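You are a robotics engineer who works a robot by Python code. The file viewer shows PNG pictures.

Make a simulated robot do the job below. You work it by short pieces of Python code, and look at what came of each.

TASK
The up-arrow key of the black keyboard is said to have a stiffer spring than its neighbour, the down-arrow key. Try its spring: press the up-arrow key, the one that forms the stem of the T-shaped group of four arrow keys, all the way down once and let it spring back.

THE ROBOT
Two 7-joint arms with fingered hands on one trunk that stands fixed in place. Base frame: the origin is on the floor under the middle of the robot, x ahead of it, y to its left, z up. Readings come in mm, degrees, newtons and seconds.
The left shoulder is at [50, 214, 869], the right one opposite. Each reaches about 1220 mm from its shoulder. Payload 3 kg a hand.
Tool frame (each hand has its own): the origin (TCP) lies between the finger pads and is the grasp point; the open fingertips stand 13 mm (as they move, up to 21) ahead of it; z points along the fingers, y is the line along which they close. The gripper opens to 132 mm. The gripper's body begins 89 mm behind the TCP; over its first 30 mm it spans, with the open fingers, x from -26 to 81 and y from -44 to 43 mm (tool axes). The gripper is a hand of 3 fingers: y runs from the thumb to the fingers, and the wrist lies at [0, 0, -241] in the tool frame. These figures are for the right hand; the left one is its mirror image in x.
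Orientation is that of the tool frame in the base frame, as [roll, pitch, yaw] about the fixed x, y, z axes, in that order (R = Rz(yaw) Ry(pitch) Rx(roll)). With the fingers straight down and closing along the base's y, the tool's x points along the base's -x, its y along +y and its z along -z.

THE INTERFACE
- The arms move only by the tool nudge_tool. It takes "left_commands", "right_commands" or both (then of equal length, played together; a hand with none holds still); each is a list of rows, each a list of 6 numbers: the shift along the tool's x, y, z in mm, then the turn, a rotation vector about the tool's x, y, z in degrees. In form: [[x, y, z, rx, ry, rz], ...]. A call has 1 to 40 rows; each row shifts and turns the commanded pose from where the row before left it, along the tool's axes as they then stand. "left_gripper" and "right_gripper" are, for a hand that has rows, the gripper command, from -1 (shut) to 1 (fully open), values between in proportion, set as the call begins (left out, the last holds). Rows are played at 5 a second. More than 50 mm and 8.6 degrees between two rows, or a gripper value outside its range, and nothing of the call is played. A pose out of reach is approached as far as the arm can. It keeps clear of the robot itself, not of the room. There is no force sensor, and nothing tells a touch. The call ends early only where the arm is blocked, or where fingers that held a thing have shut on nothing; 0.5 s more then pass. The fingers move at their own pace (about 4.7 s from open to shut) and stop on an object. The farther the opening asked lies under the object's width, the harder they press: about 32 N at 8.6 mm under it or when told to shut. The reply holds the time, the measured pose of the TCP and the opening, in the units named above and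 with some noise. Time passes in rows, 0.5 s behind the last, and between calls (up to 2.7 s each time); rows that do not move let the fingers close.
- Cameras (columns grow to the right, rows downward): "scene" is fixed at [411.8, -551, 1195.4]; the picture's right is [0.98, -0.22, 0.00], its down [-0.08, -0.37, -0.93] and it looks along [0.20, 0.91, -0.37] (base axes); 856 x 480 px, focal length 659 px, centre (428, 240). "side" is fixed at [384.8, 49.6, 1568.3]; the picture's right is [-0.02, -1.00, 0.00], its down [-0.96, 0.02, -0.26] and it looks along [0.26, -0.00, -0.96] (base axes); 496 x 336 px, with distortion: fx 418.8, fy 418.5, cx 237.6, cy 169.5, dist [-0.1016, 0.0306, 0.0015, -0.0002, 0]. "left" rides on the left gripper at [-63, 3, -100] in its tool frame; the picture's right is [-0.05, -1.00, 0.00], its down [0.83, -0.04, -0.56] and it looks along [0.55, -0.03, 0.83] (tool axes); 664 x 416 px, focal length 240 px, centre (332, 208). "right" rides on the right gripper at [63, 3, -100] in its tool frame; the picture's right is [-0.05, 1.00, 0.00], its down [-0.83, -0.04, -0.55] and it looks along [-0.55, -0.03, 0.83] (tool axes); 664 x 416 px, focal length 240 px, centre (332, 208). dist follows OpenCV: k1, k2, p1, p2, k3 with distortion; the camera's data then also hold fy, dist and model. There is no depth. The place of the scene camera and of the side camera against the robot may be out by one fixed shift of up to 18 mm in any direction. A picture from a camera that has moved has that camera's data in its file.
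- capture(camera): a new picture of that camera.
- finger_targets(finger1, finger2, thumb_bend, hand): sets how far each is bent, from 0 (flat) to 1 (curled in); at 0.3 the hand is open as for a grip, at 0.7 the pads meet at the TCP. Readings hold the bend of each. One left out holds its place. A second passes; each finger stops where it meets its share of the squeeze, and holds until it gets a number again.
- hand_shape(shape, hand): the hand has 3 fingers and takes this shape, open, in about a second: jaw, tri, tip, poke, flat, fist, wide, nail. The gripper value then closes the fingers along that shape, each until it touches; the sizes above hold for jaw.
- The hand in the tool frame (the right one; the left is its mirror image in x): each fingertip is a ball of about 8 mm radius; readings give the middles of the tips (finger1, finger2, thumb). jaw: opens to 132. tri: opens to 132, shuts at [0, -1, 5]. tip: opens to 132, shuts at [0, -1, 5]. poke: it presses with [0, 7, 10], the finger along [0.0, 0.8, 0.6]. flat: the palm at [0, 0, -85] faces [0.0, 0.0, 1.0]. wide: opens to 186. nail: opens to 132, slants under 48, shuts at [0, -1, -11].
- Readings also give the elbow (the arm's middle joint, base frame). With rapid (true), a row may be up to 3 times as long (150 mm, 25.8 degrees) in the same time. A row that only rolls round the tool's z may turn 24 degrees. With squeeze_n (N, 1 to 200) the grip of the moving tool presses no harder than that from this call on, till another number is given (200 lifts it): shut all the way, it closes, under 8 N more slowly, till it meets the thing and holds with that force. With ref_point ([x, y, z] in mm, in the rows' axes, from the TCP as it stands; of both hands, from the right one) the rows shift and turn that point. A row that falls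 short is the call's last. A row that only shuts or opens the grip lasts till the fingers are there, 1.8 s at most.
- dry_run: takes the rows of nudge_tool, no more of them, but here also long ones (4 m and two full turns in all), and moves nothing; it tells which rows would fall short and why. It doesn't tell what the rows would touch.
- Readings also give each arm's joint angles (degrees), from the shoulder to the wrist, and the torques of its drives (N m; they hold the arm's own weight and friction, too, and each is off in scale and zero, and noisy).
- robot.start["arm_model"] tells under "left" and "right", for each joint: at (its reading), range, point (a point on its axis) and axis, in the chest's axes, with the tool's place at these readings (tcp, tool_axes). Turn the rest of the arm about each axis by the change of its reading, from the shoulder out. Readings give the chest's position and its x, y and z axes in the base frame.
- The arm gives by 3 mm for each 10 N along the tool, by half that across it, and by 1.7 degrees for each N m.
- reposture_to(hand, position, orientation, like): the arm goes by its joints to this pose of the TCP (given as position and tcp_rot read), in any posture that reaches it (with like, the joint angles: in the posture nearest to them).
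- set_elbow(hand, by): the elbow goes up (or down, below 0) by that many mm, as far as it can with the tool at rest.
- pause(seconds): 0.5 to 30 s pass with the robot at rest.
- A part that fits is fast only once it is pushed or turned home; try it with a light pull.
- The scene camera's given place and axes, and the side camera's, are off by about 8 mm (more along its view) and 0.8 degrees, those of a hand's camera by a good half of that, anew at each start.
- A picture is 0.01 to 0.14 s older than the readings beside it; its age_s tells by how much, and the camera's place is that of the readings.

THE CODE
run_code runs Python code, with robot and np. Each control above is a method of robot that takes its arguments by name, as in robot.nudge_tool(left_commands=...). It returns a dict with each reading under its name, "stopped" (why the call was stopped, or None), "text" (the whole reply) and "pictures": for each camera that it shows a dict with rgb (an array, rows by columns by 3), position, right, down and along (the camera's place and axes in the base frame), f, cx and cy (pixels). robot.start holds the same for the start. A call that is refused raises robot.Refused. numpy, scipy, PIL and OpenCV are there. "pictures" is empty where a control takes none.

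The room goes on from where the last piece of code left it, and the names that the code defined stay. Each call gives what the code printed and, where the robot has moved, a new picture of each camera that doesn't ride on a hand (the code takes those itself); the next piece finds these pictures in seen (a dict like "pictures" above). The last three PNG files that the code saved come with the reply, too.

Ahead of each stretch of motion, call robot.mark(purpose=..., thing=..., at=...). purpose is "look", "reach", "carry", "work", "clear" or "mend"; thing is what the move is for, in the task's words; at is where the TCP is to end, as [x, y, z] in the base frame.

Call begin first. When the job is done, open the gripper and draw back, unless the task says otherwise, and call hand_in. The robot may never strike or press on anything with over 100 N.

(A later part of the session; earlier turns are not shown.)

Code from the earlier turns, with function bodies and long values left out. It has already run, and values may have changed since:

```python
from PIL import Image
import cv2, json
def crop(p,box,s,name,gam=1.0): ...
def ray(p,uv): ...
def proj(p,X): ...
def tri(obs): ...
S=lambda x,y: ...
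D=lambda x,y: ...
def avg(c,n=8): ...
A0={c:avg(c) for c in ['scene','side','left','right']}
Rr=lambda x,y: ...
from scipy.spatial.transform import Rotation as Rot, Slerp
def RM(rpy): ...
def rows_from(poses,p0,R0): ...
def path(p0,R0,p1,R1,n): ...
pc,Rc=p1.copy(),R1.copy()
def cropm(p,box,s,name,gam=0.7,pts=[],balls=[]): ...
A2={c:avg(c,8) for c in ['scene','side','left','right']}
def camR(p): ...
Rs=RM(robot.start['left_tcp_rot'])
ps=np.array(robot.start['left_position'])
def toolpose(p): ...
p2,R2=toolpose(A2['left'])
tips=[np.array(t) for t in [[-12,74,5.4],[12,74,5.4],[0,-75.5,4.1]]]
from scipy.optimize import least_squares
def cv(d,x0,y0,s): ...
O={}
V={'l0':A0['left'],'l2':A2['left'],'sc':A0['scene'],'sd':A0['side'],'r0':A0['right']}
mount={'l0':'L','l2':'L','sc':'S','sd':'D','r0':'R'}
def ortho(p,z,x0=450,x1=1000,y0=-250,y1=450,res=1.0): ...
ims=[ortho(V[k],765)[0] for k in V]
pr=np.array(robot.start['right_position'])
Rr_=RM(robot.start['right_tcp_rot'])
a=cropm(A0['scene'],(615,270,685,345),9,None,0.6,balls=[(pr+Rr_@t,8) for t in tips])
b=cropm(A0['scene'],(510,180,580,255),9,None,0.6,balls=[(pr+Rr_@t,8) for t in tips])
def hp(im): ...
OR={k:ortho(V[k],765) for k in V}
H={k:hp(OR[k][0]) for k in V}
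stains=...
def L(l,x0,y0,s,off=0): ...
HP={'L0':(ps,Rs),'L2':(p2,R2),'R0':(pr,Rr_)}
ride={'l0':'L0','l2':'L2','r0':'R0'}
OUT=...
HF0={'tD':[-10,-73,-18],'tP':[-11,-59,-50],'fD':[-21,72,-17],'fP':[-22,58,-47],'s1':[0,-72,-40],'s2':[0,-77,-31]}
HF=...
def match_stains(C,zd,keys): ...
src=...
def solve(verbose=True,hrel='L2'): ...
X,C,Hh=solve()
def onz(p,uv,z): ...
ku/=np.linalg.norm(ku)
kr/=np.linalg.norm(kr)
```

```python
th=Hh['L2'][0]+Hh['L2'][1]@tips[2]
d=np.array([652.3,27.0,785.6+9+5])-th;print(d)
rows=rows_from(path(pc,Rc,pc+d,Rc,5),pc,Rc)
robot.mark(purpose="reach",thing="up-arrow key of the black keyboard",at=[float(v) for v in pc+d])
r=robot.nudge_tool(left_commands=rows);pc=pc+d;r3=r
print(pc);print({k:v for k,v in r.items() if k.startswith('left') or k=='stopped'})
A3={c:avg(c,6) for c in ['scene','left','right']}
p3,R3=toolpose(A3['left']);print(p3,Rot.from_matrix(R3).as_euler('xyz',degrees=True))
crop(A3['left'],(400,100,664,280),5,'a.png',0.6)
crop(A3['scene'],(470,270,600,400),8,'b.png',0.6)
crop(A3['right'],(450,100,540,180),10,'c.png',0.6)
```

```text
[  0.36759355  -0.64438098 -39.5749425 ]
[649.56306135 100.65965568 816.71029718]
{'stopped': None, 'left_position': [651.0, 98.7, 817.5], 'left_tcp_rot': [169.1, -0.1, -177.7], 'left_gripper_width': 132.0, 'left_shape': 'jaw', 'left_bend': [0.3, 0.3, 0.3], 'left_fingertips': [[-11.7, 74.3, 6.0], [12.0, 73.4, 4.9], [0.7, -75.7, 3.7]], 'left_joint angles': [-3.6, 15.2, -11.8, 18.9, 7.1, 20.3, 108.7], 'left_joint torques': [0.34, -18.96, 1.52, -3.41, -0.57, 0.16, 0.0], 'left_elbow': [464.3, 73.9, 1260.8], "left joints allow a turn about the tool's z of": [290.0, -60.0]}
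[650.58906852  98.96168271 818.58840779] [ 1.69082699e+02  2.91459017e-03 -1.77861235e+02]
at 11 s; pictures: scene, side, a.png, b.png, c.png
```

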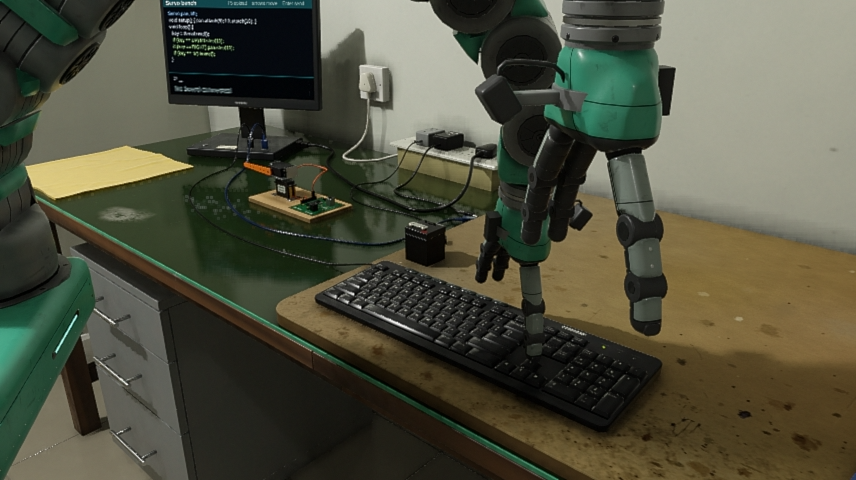

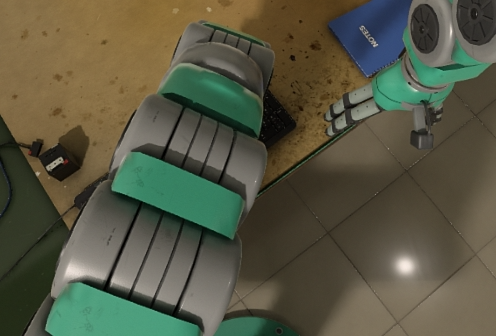

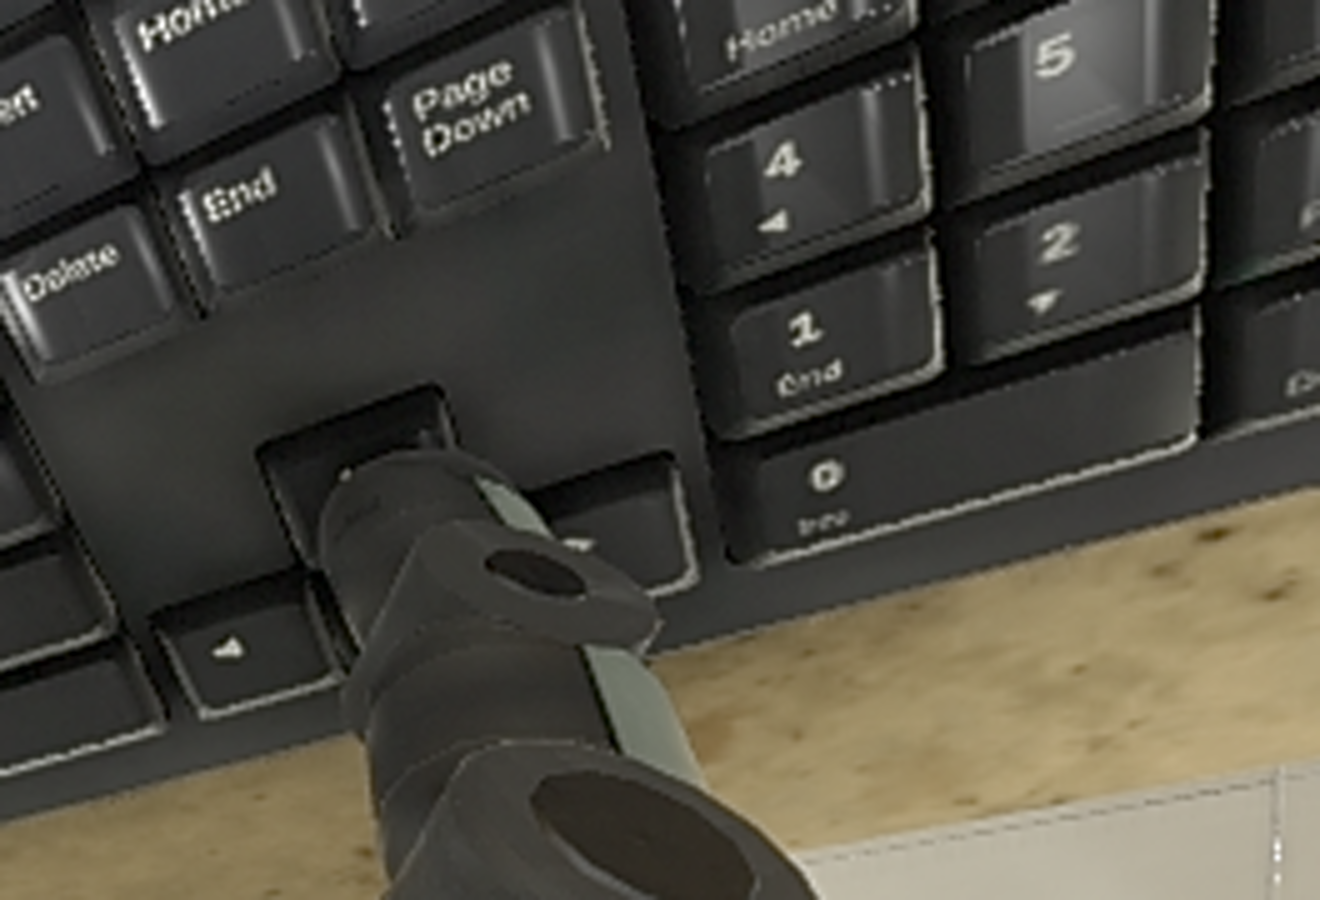

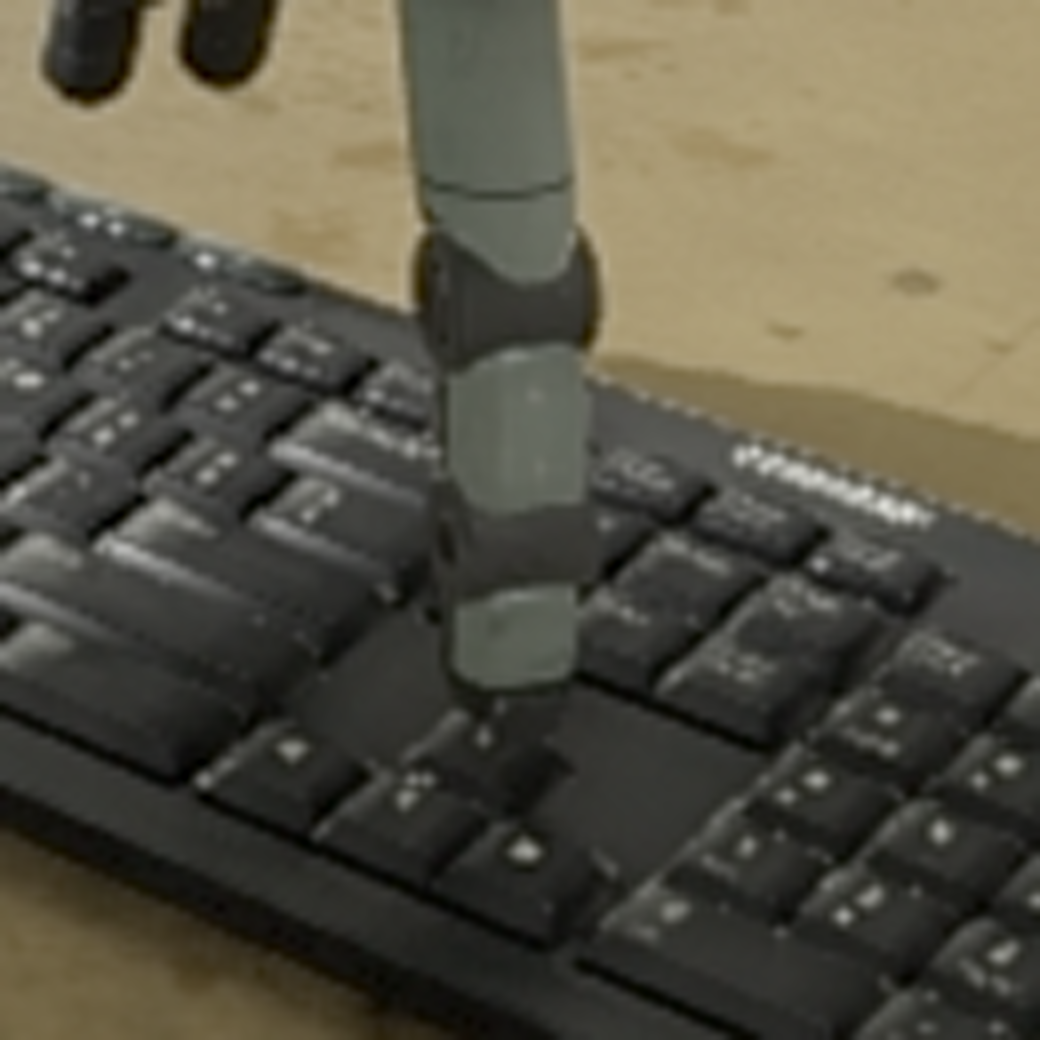

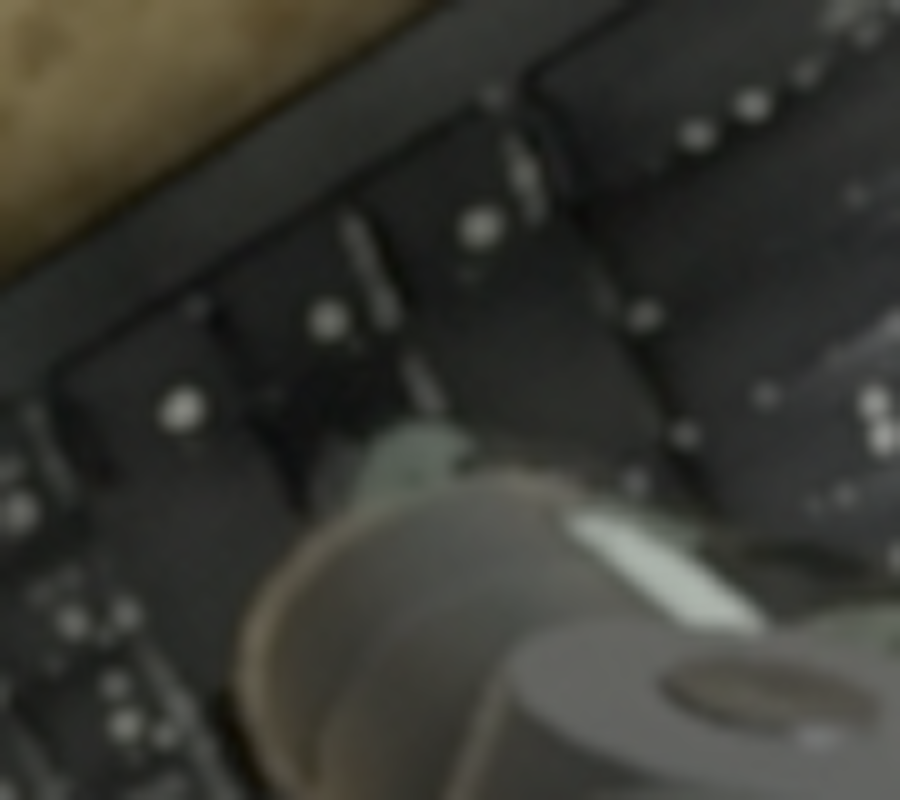

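```python
A3={c:avg(c,8) for c in ['scene','left','right']}
V['l3']=A3['left'];mount['l3']='L';ride['l3']='L3';HP['L3']=toolpose(A3['left']);print(HP['L3'][0])
O['l3']=cv({'left':(230,649),'4':(784,162),'5':(1053,54),'1':(804,330),'2':(1059,243),'0':(826,475)},400,100,5)
HF+= [('sc','L3','s1',L([(536,396)],470,270,8)),('sc','L3','s2',L([(540,467)],470,270,8))]
OUT+=[('sc','L3',1,L([(44,62),(58,92),(88,103),(118,90),(134,60)],470,270,8)),('sc','L3',0,L([(180,48),(194,77),(222,88),(252,76),(268,46)],470,270,8))]
X,C,Hh=solve(hrel='L3')
ku=X['up']-X['down'];ku/=np.linalg.norm(ku);kr=X['right']-X['left'];kr/=np.linalg.norm(kr)
kc=X['up']+2.3*kr-2.7*ku
th=Hh['L3'][0]+Hh['L3'][1]@tips[2]
print('key',kc,'thumb',th,th-kc)
corn=[kc+a*7.3*kr+b*7.2*ku for a in(-1,1) for b in(-1,1)]
cropm(C['l3'],(435,160,515,240),12,'a.png',0.5,pts=corn+[kc],balls=[(th,9)])
cropm(C['sc']|{'rgb':A3['scene']['rgb']},(505,330,565,390),16,'b.png',0.5,pts=corn+[kc],balls=[(th,9)])
# height of the deck around the key
print('deck',tri([(C['l2'],L([(128,375)],435,140,18)[0]),(C['l3'],L([(258,450)],400,100,5)[0]),(C['l0'],L([(239,724)],480,80,7)[0])]))
print('deck',tri([(C['l2'],L([(655,150)],435,140,18)[0]),(C['l3'],L([(441,383)],400,100,5)[0]),(C['sc'],L([(745,432)],480,330,12)[0])]))
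```

```text
[650.58906852  98.96168271 818.58840779]
rms 0.4937340553072229
('sc', '7') [-2.6 -0.1]
mL [-3.41 -1.95 -0.86 -0.18  0.16 -0.2 ]
mR [ 0.18 -1.04  6.58  0.28 -0.02 -0.13]
mS [ -4.83  10.41 -13.14  -0.03  -0.02   0.14]
mD [12.63  6.32 10.64  0.15  0.04 -0.35]
hL0 [-0.05 -0.42  0.35 -0.09 -0.01 -0.07]
hL2 [-0.22  0.66 -0.6   0.    0.03  0.03]
hR0 [-0.3  -0.44  0.98  0.    0.03  0.01]
hL3 [ 0.74  0.38 -0.51  0.12 -0.01  0.04]
FtD [0.55 2.01 1.71]
FtP [0.62 1.42 2.14]
FfD [ 1.5  -1.53  0.56]
FfP [ 0.82 -0.18 -2.58]
Fs1 [0.05 1.26 0.05]
Fs2 [-0.04  2.41  0.29]
rad [-0.35  0.93]
desk [3.29]
tips [ 0.39  0.01 -0.01 -0.31 -0.19 -0.13 -0.05  0.1   0.1 ]
sd rel [0.27444237 0.38675802 0.41570447]
key [651.49774948  25.25484307 786.16689952] thumb [654.12088516  26.07330295 799.60063674] [ 2.62313567  0.81845988 13.43373722]
deck (array([652.50682954,  38.32052864, 782.10246027]), [array([ 0.3, -0.3]), array([-0.3, -0.3]), array([-0.1,  0.3])])
deck (array([664.33361101,  23.11663403, 782.73311395]), [array([0.2, 0. ]), array([-0.2, -0. ]), array([ 0., -0.])])
at 11 s; pictures: a.png, b.png
```

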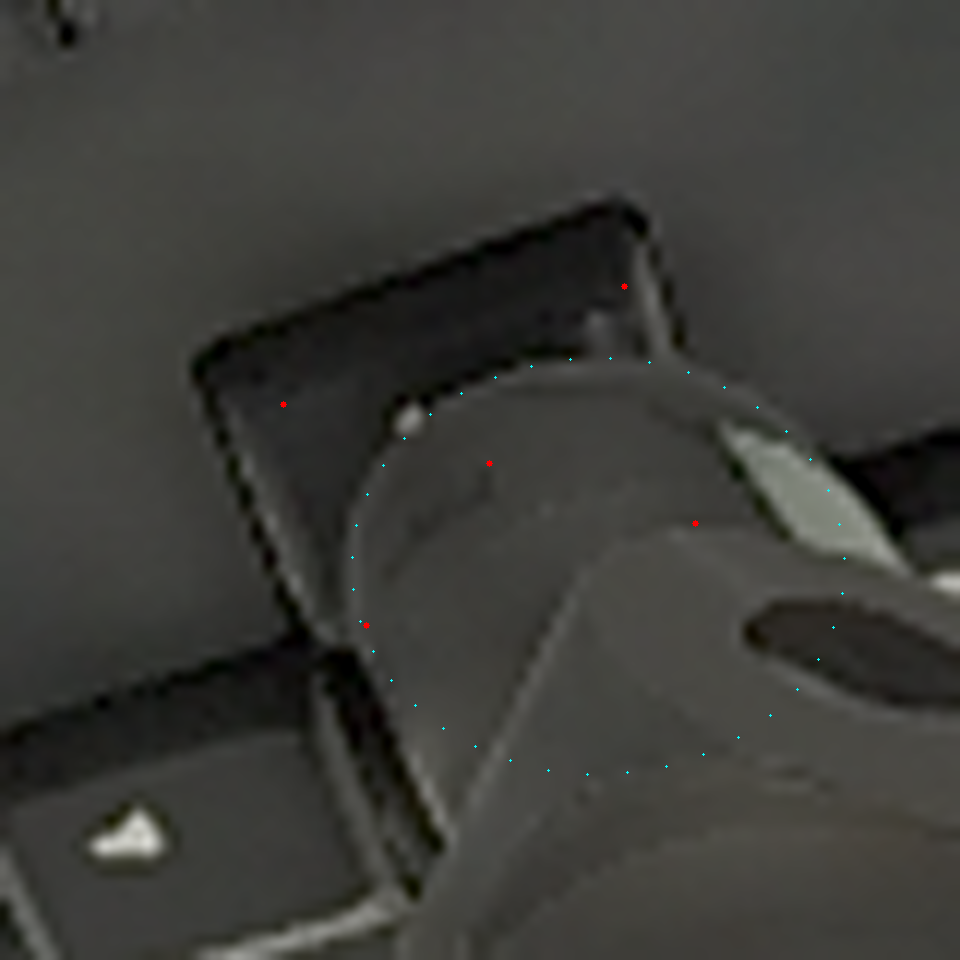

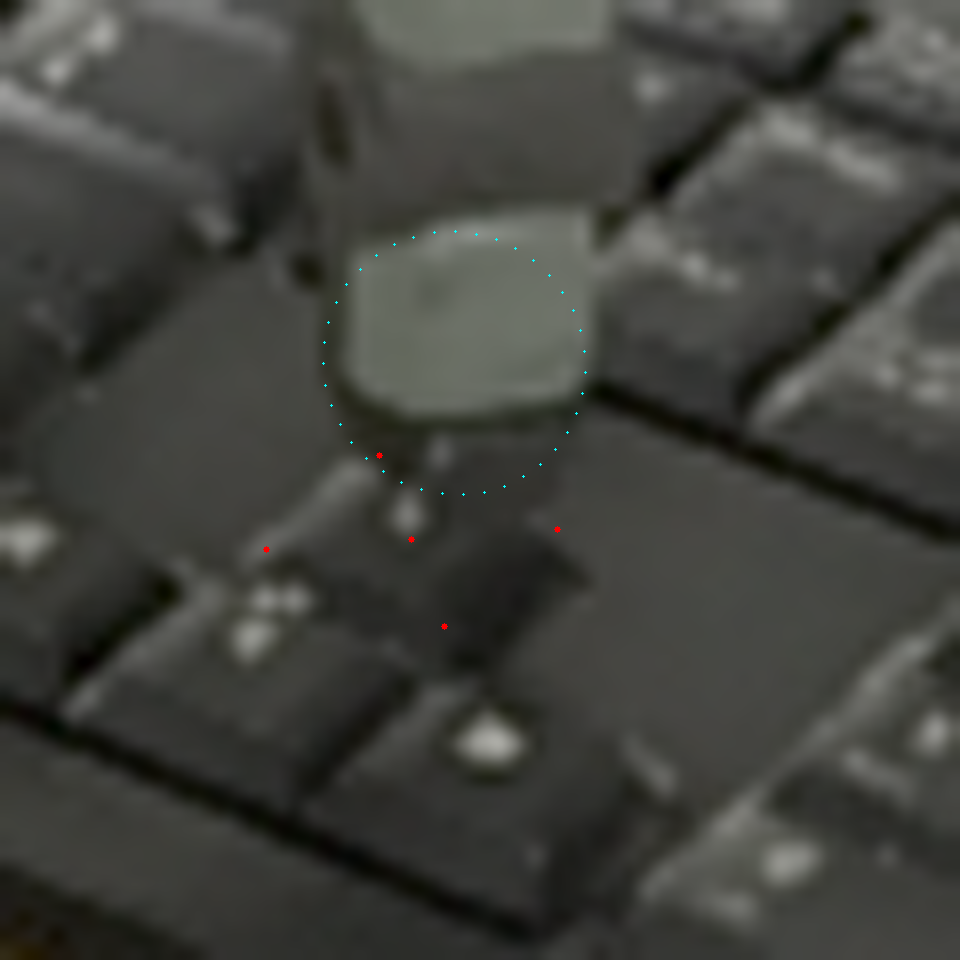

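```python
offs=[[-1.6,0.7,-1.5],[-2.2,1.0,-4.0],[-2.2,1.0,-6.5],[-2.2,1.0,-8.7],[-2.2,1.0,-10.2]]
poses=[(pc+o,Rc) for o in offs]
robot.mark(purpose="work",thing="up-arrow key of the black keyboard",at=[float(v) for v in poses[-1][0]])
r=robot.nudge_tool(left_commands=rows_from(poses,pc,Rc));pc=poses[-1][0];r4=r
print(pc);print({k:v for k,v in r.items() if k.startswith('left') or k=='stopped'})
A4={c:avg(c,3) for c in ['scene','left','right']}
p4,R4=toolpose(A4['left']);print(p4,Rot.from_matrix(R4).as_euler('xyz',degrees=True))
crop(A4['left'],(400,100,664,280),5,'a.png',0.5)
Image.fromarray(np.hstack([cropm(a['scene'],(495,330,565,395),10,None,0.5) for a in (A3,A4)])).save('b.png')
Image.fromarray(np.hstack([cropm(a['scene'],(155,0,330,115),4,None,0.8) for a in (A3,A4)])).save('c.png')
```

```text
[647.36306135 101.65965568 806.51029718]
{'stopped': None, 'left_position': [647.5, 102.2, 808.6], 'left_tcp_rot': [169.9, 0.1, -178.0], 'left_gripper_width': 132.0, 'left_shape': 'jaw', 'left_bend': [0.3, 0.3, 0.3], 'left_fingertips': [[-11.7, 74.3, 6.0], [12.0, 73.4, 4.9], [-0.2, -76.2, 3.8]], 'left_joint angles': [-3.8, 15.2, -11.4, 19.4, 7.4, 19.5, 108.0], 'left_joint torques': [-0.91, -7.26, 0.06, 1.13, -0.14, -0.03, 0.12], 'left_elbow': [465.0, 74.3, 1256.7], "left joints allow a turn about the tool's z of": [290.0, -60.0]}
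[648.47635561 101.1284032  808.60378581] [ 1.69762045e+02  1.31104925e-02 -1.77987199e+02]
at 12 s; pictures: scene, side, a.png, b.png, c.png
```

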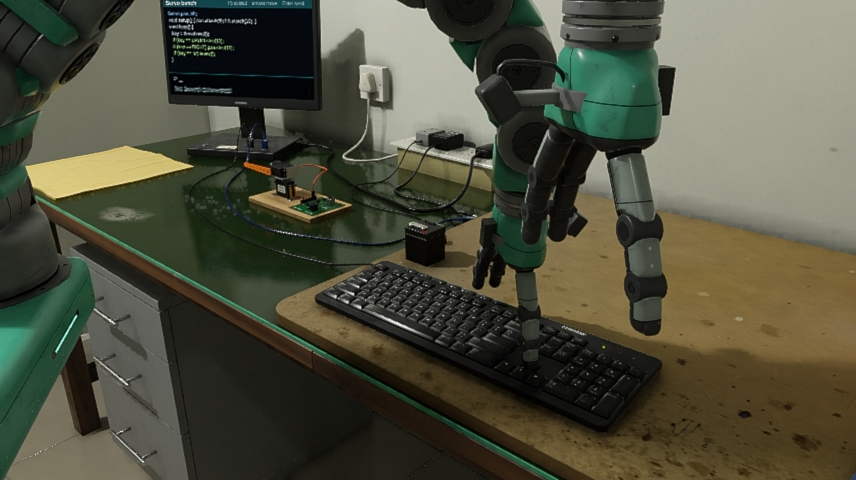

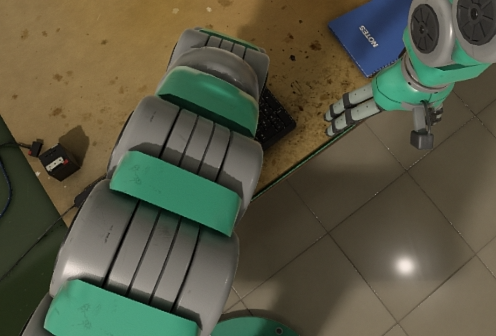

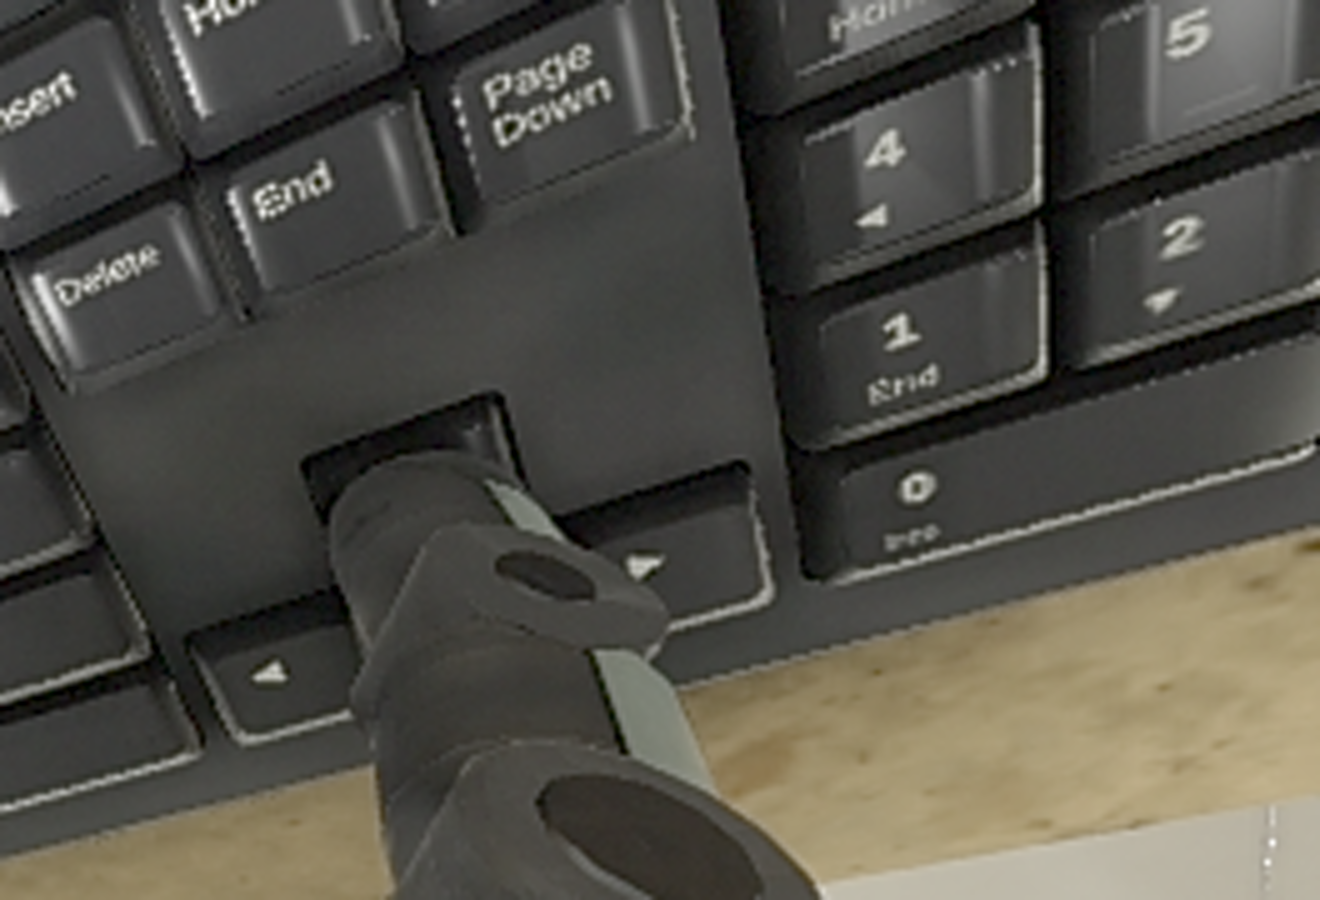

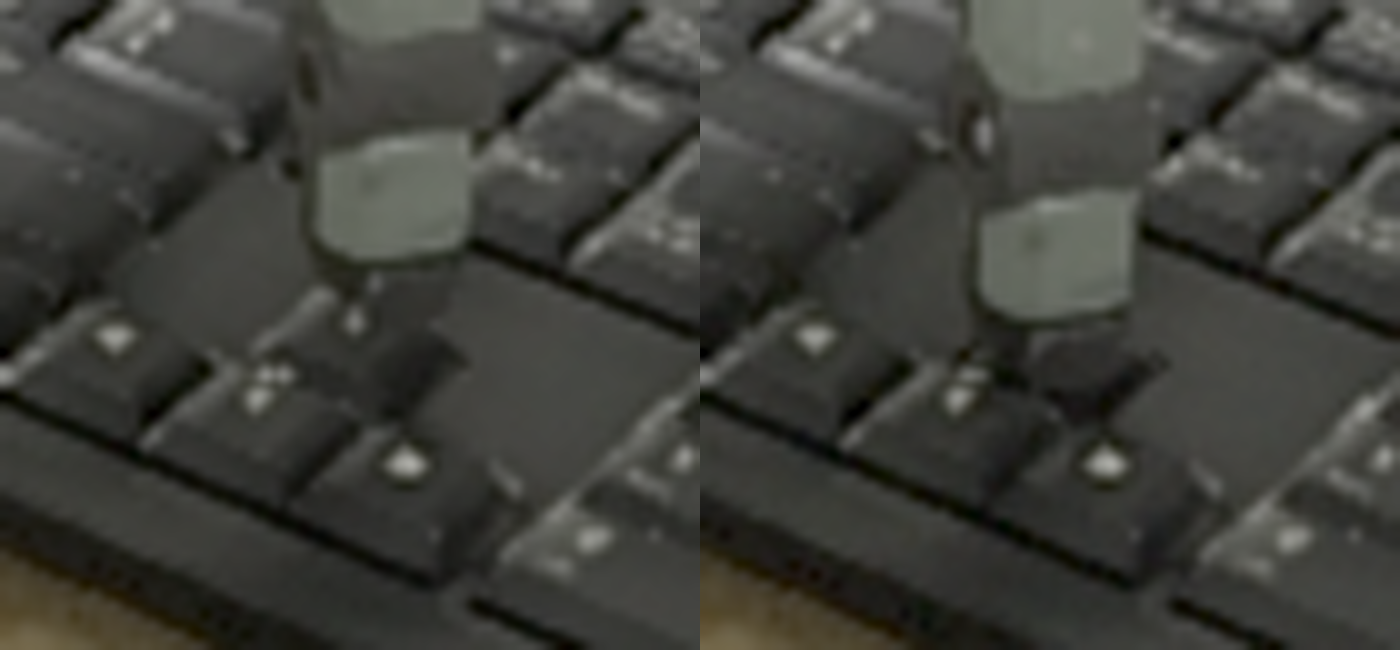

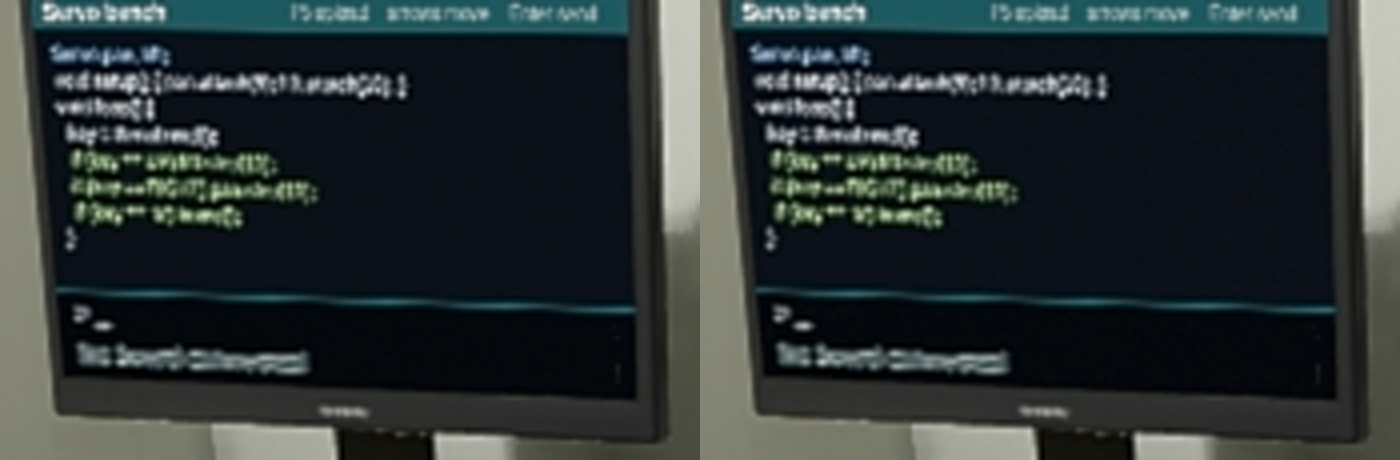

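```python
A4={c:avg(c,8) for c in ['scene','left','right']}
V['l4']=A4['left'];mount['l4']='L';ride['l4']='L4';HP['L4']=toolpose(A4['left'])
O['l4']=cv({'left':(271,673),'right':(643,565),'4':(885,151),'5':(1188,35),'1':(900,332),'2':(1181,237),'0':(917,489)},400,100,5)
X,C,Hh=solve(False,'L4')
kc=X['up']+2.3*kr-2.7*ku
th4=Hh['L4'][0]+Hh['L4'][1]@[0,-76.3,3.8];print('thumb-key',th4-kc,'depth',9-(th4-kc)[2])
def corn(dz): return [kc+a*7.3*kr+b*7.2*ku-[0,0,dz] for a in(-1,1) for b in(-1,1)]
Image.fromarray(np.hstack([cropm(C['l3'],(445,165,510,215),11,None,0.4,pts=corn(0)),cropm(C['l4'],(450,165,515,215),11,None,0.4,pts=corn(0)+corn(3.5))])).save('a.png')
Image.fromarray(np.hstack([cropm(C['sc']|{'rgb':a['scene']['rgb']},(512,350,552,382),18,None,0.45,pts=corn(z)) for a,z in ((A2,0),(A4,3.5))])).save('b.png')
Image.fromarray(np.hstack([cropm(a['right'],(455,110,515,160),12,None,0.5) for a in (A3,A4)])).save('c.png')
```

```text
sd rel [0.31624173 0.3979441  0.51710357]
thumb-key [-0.68072805  2.0495458   5.31290712] depth 3.6870928775265384
at 12 s; pictures: a.png, b.png, c.png
```

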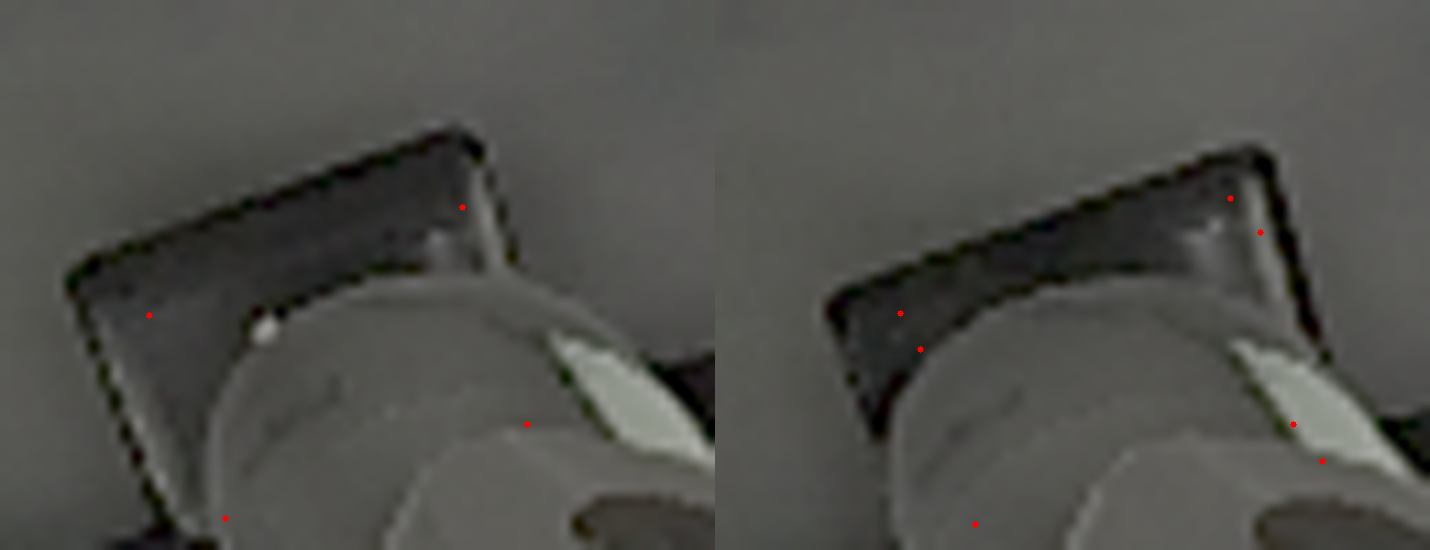

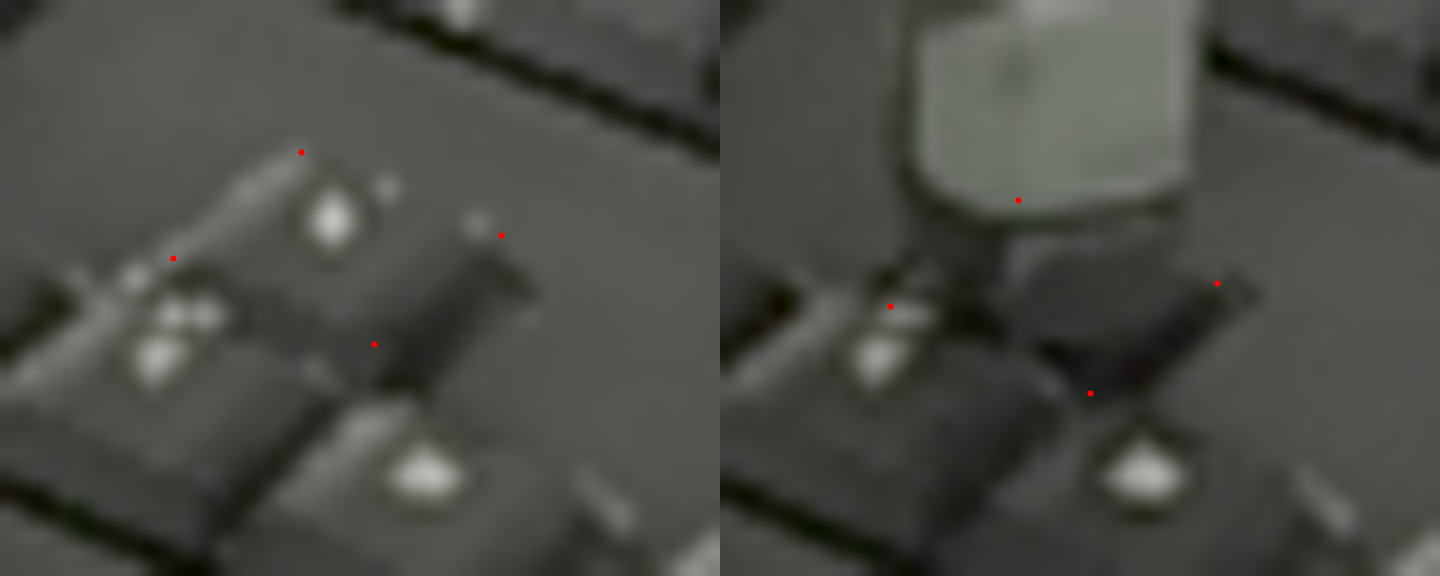

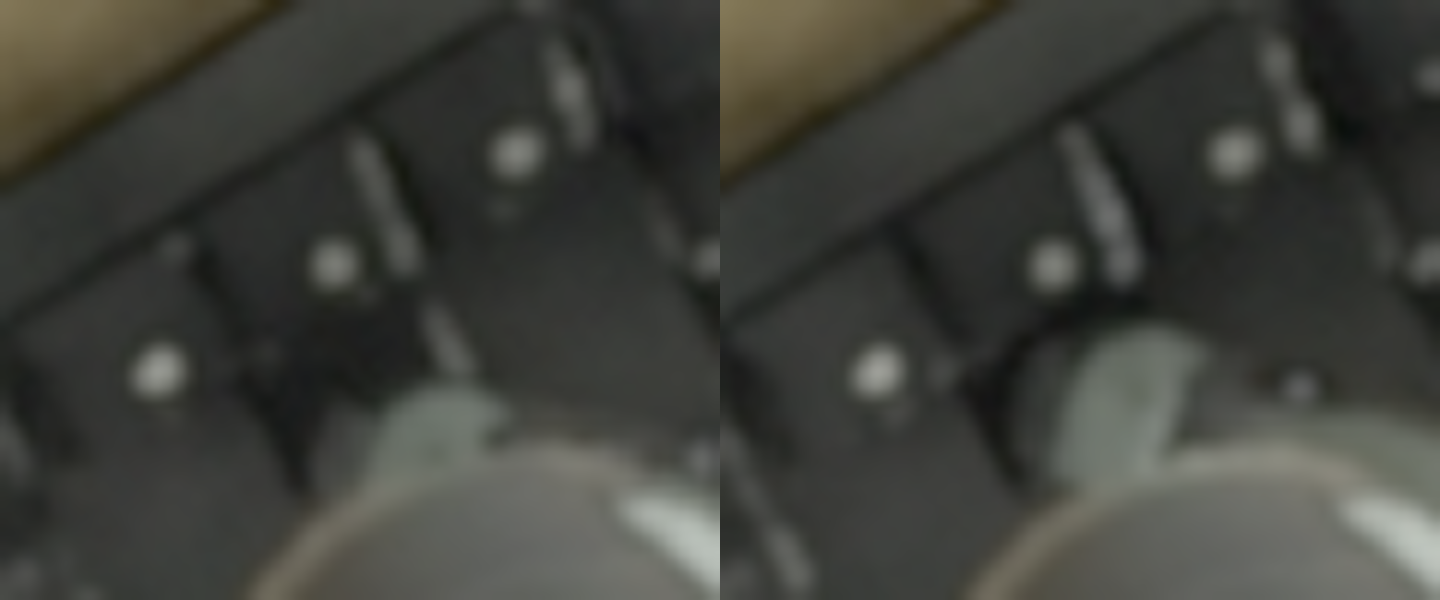

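```python
offs=[[0,0,4],[0,0,13],[0,2,32],[0,10,60],[0,22,90],[0,34,116],[0,42,133],[0,45,140]]
poses=[(pc+o,Rc) for o in offs]
robot.mark(purpose="clear",thing="up-arrow key of the black keyboard",at=[float(v) for v in poses[-1][0]])
r=robot.nudge_tool(left_commands=rows_from(poses,pc,Rc));pc=poses[-1][0]
print({k:v for k,v in r.items() if k.startswith('left') or k=='stopped'})
A5={c:avg(c,6) for c in ['scene','left','right']}
crop(A5['left'],(0,0,664,416),2,'a.png',0.6)
Image.fromarray(np.hstack([cropm(a['scene'],(500,340,560,390),8,None,0.5) for a in (A0,A4,A5)])).save('b.png')
def cen(p,uv):
    g=p['rgb'].mean(2);u,v=int(uv[0]),int(uv[1]);w=g[v-2:v+3,u-2:u+3];w=(w-(w.max()+np.median(w))/2).clip(0)
    yy,xx=np.mgrid[v-2:v+3,u-2:u+3];return np.array([(w*xx).sum(),(w*yy).sum()])/w.sum()
for n in ['up','down','left','right','led']:
    print(n,(cen(A5['scene'],O['sc'][n])-cen(A0['scene'],O['sc'][n])).round(2),(cen(A4['scene'],O['sc'][n])-cen(A0['scene'],O['sc'][n])).round(2))
for n in ['up','down','left','right']:
    print(n,(cen(A5['right'],O['r0'][n])-cen(A0['right'],O['r0'][n])).round(2),(cen(A4['right'],O['r0'][n])-cen(A0['right'],O['r0'][n])).round(2))
```

```text
{'stopped': None, 'left_position': [646.0, 148.6, 945.8], 'left_tcp_rot': [169.1, 0.0, -177.9], 'left_gripper_width': 132.0, 'left_shape': 'jaw', 'left_bend': [0.3, 0.3, 0.3], 'left_fingertips': [[-11.7, 74.3, 6.0], [12.0, 73.4, 4.9], [-0.2, -74.7, 3.4]], 'left_joint angles': [-0.6, 11.9, -9.5, 17.5, 5.0, 25.1, 102.4], 'left_joint torques': [0.7, -17.92, 0.92, -3.56, -0.59, -0.03, 0.07], 'left_elbow': [427.1, 113.7, 1343.0], "left joints allow a turn about the tool's z of": [280.0, -70.0]}
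up [0. 0.] [ 0.15 -1.67]
down [ 0.13 -0.44] [-0.05  0.09]
left [-0.01  0.01] [-0.02  0.01]
right [0.03 0.02] [0.05 0.01]
led [-0. -0.] [-0. -0.]
up [-0.02  0.  ] [2.29 1.55]
down [-0.01  0.03] [-0.07  0.02]
left [-0.07  0.04] [-0.13  0.01]
right [-0.03  0.03] [-0.05  0.03]
at 14 s; pictures: scene, side, a.png, b.png
```

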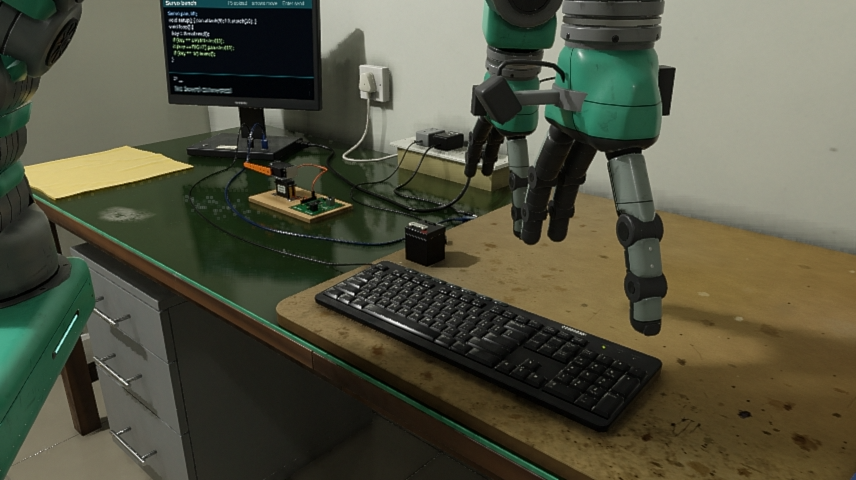

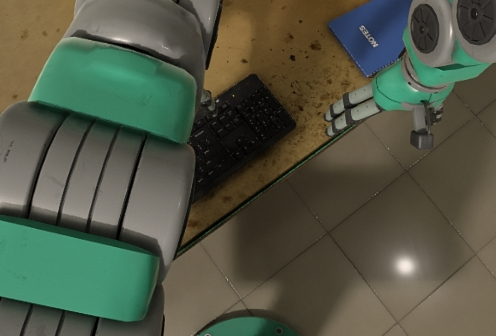

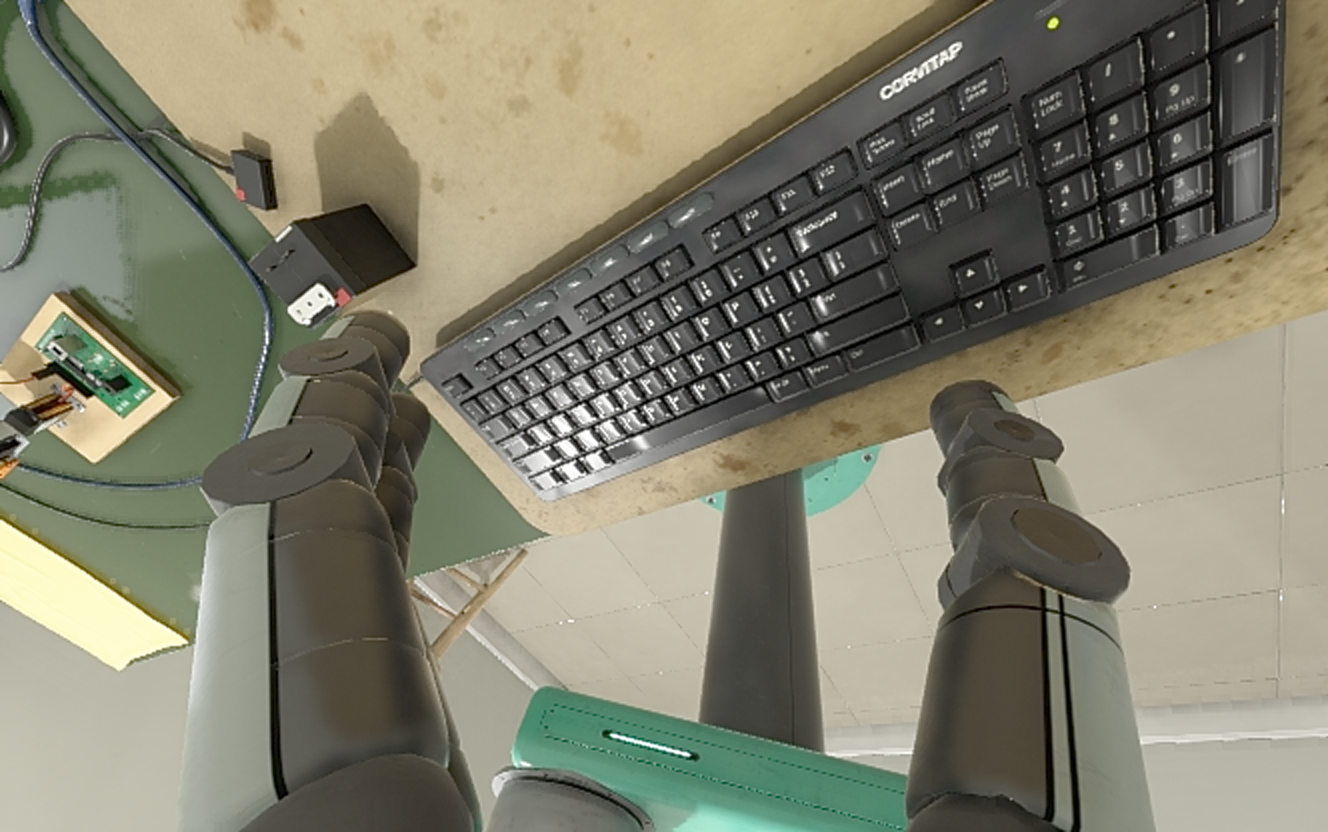

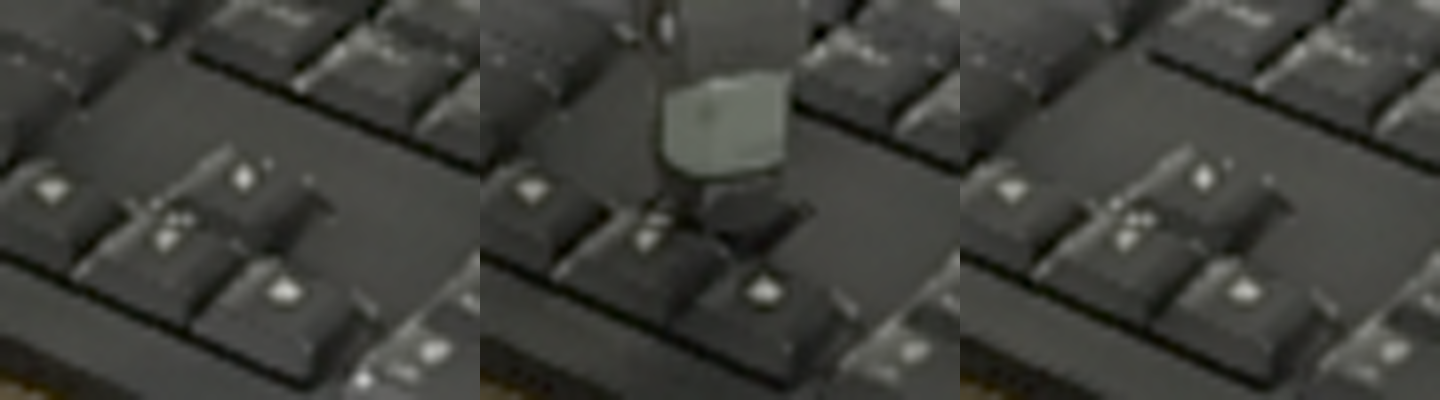

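Request:
hand_in()

```text
Handed in.
```

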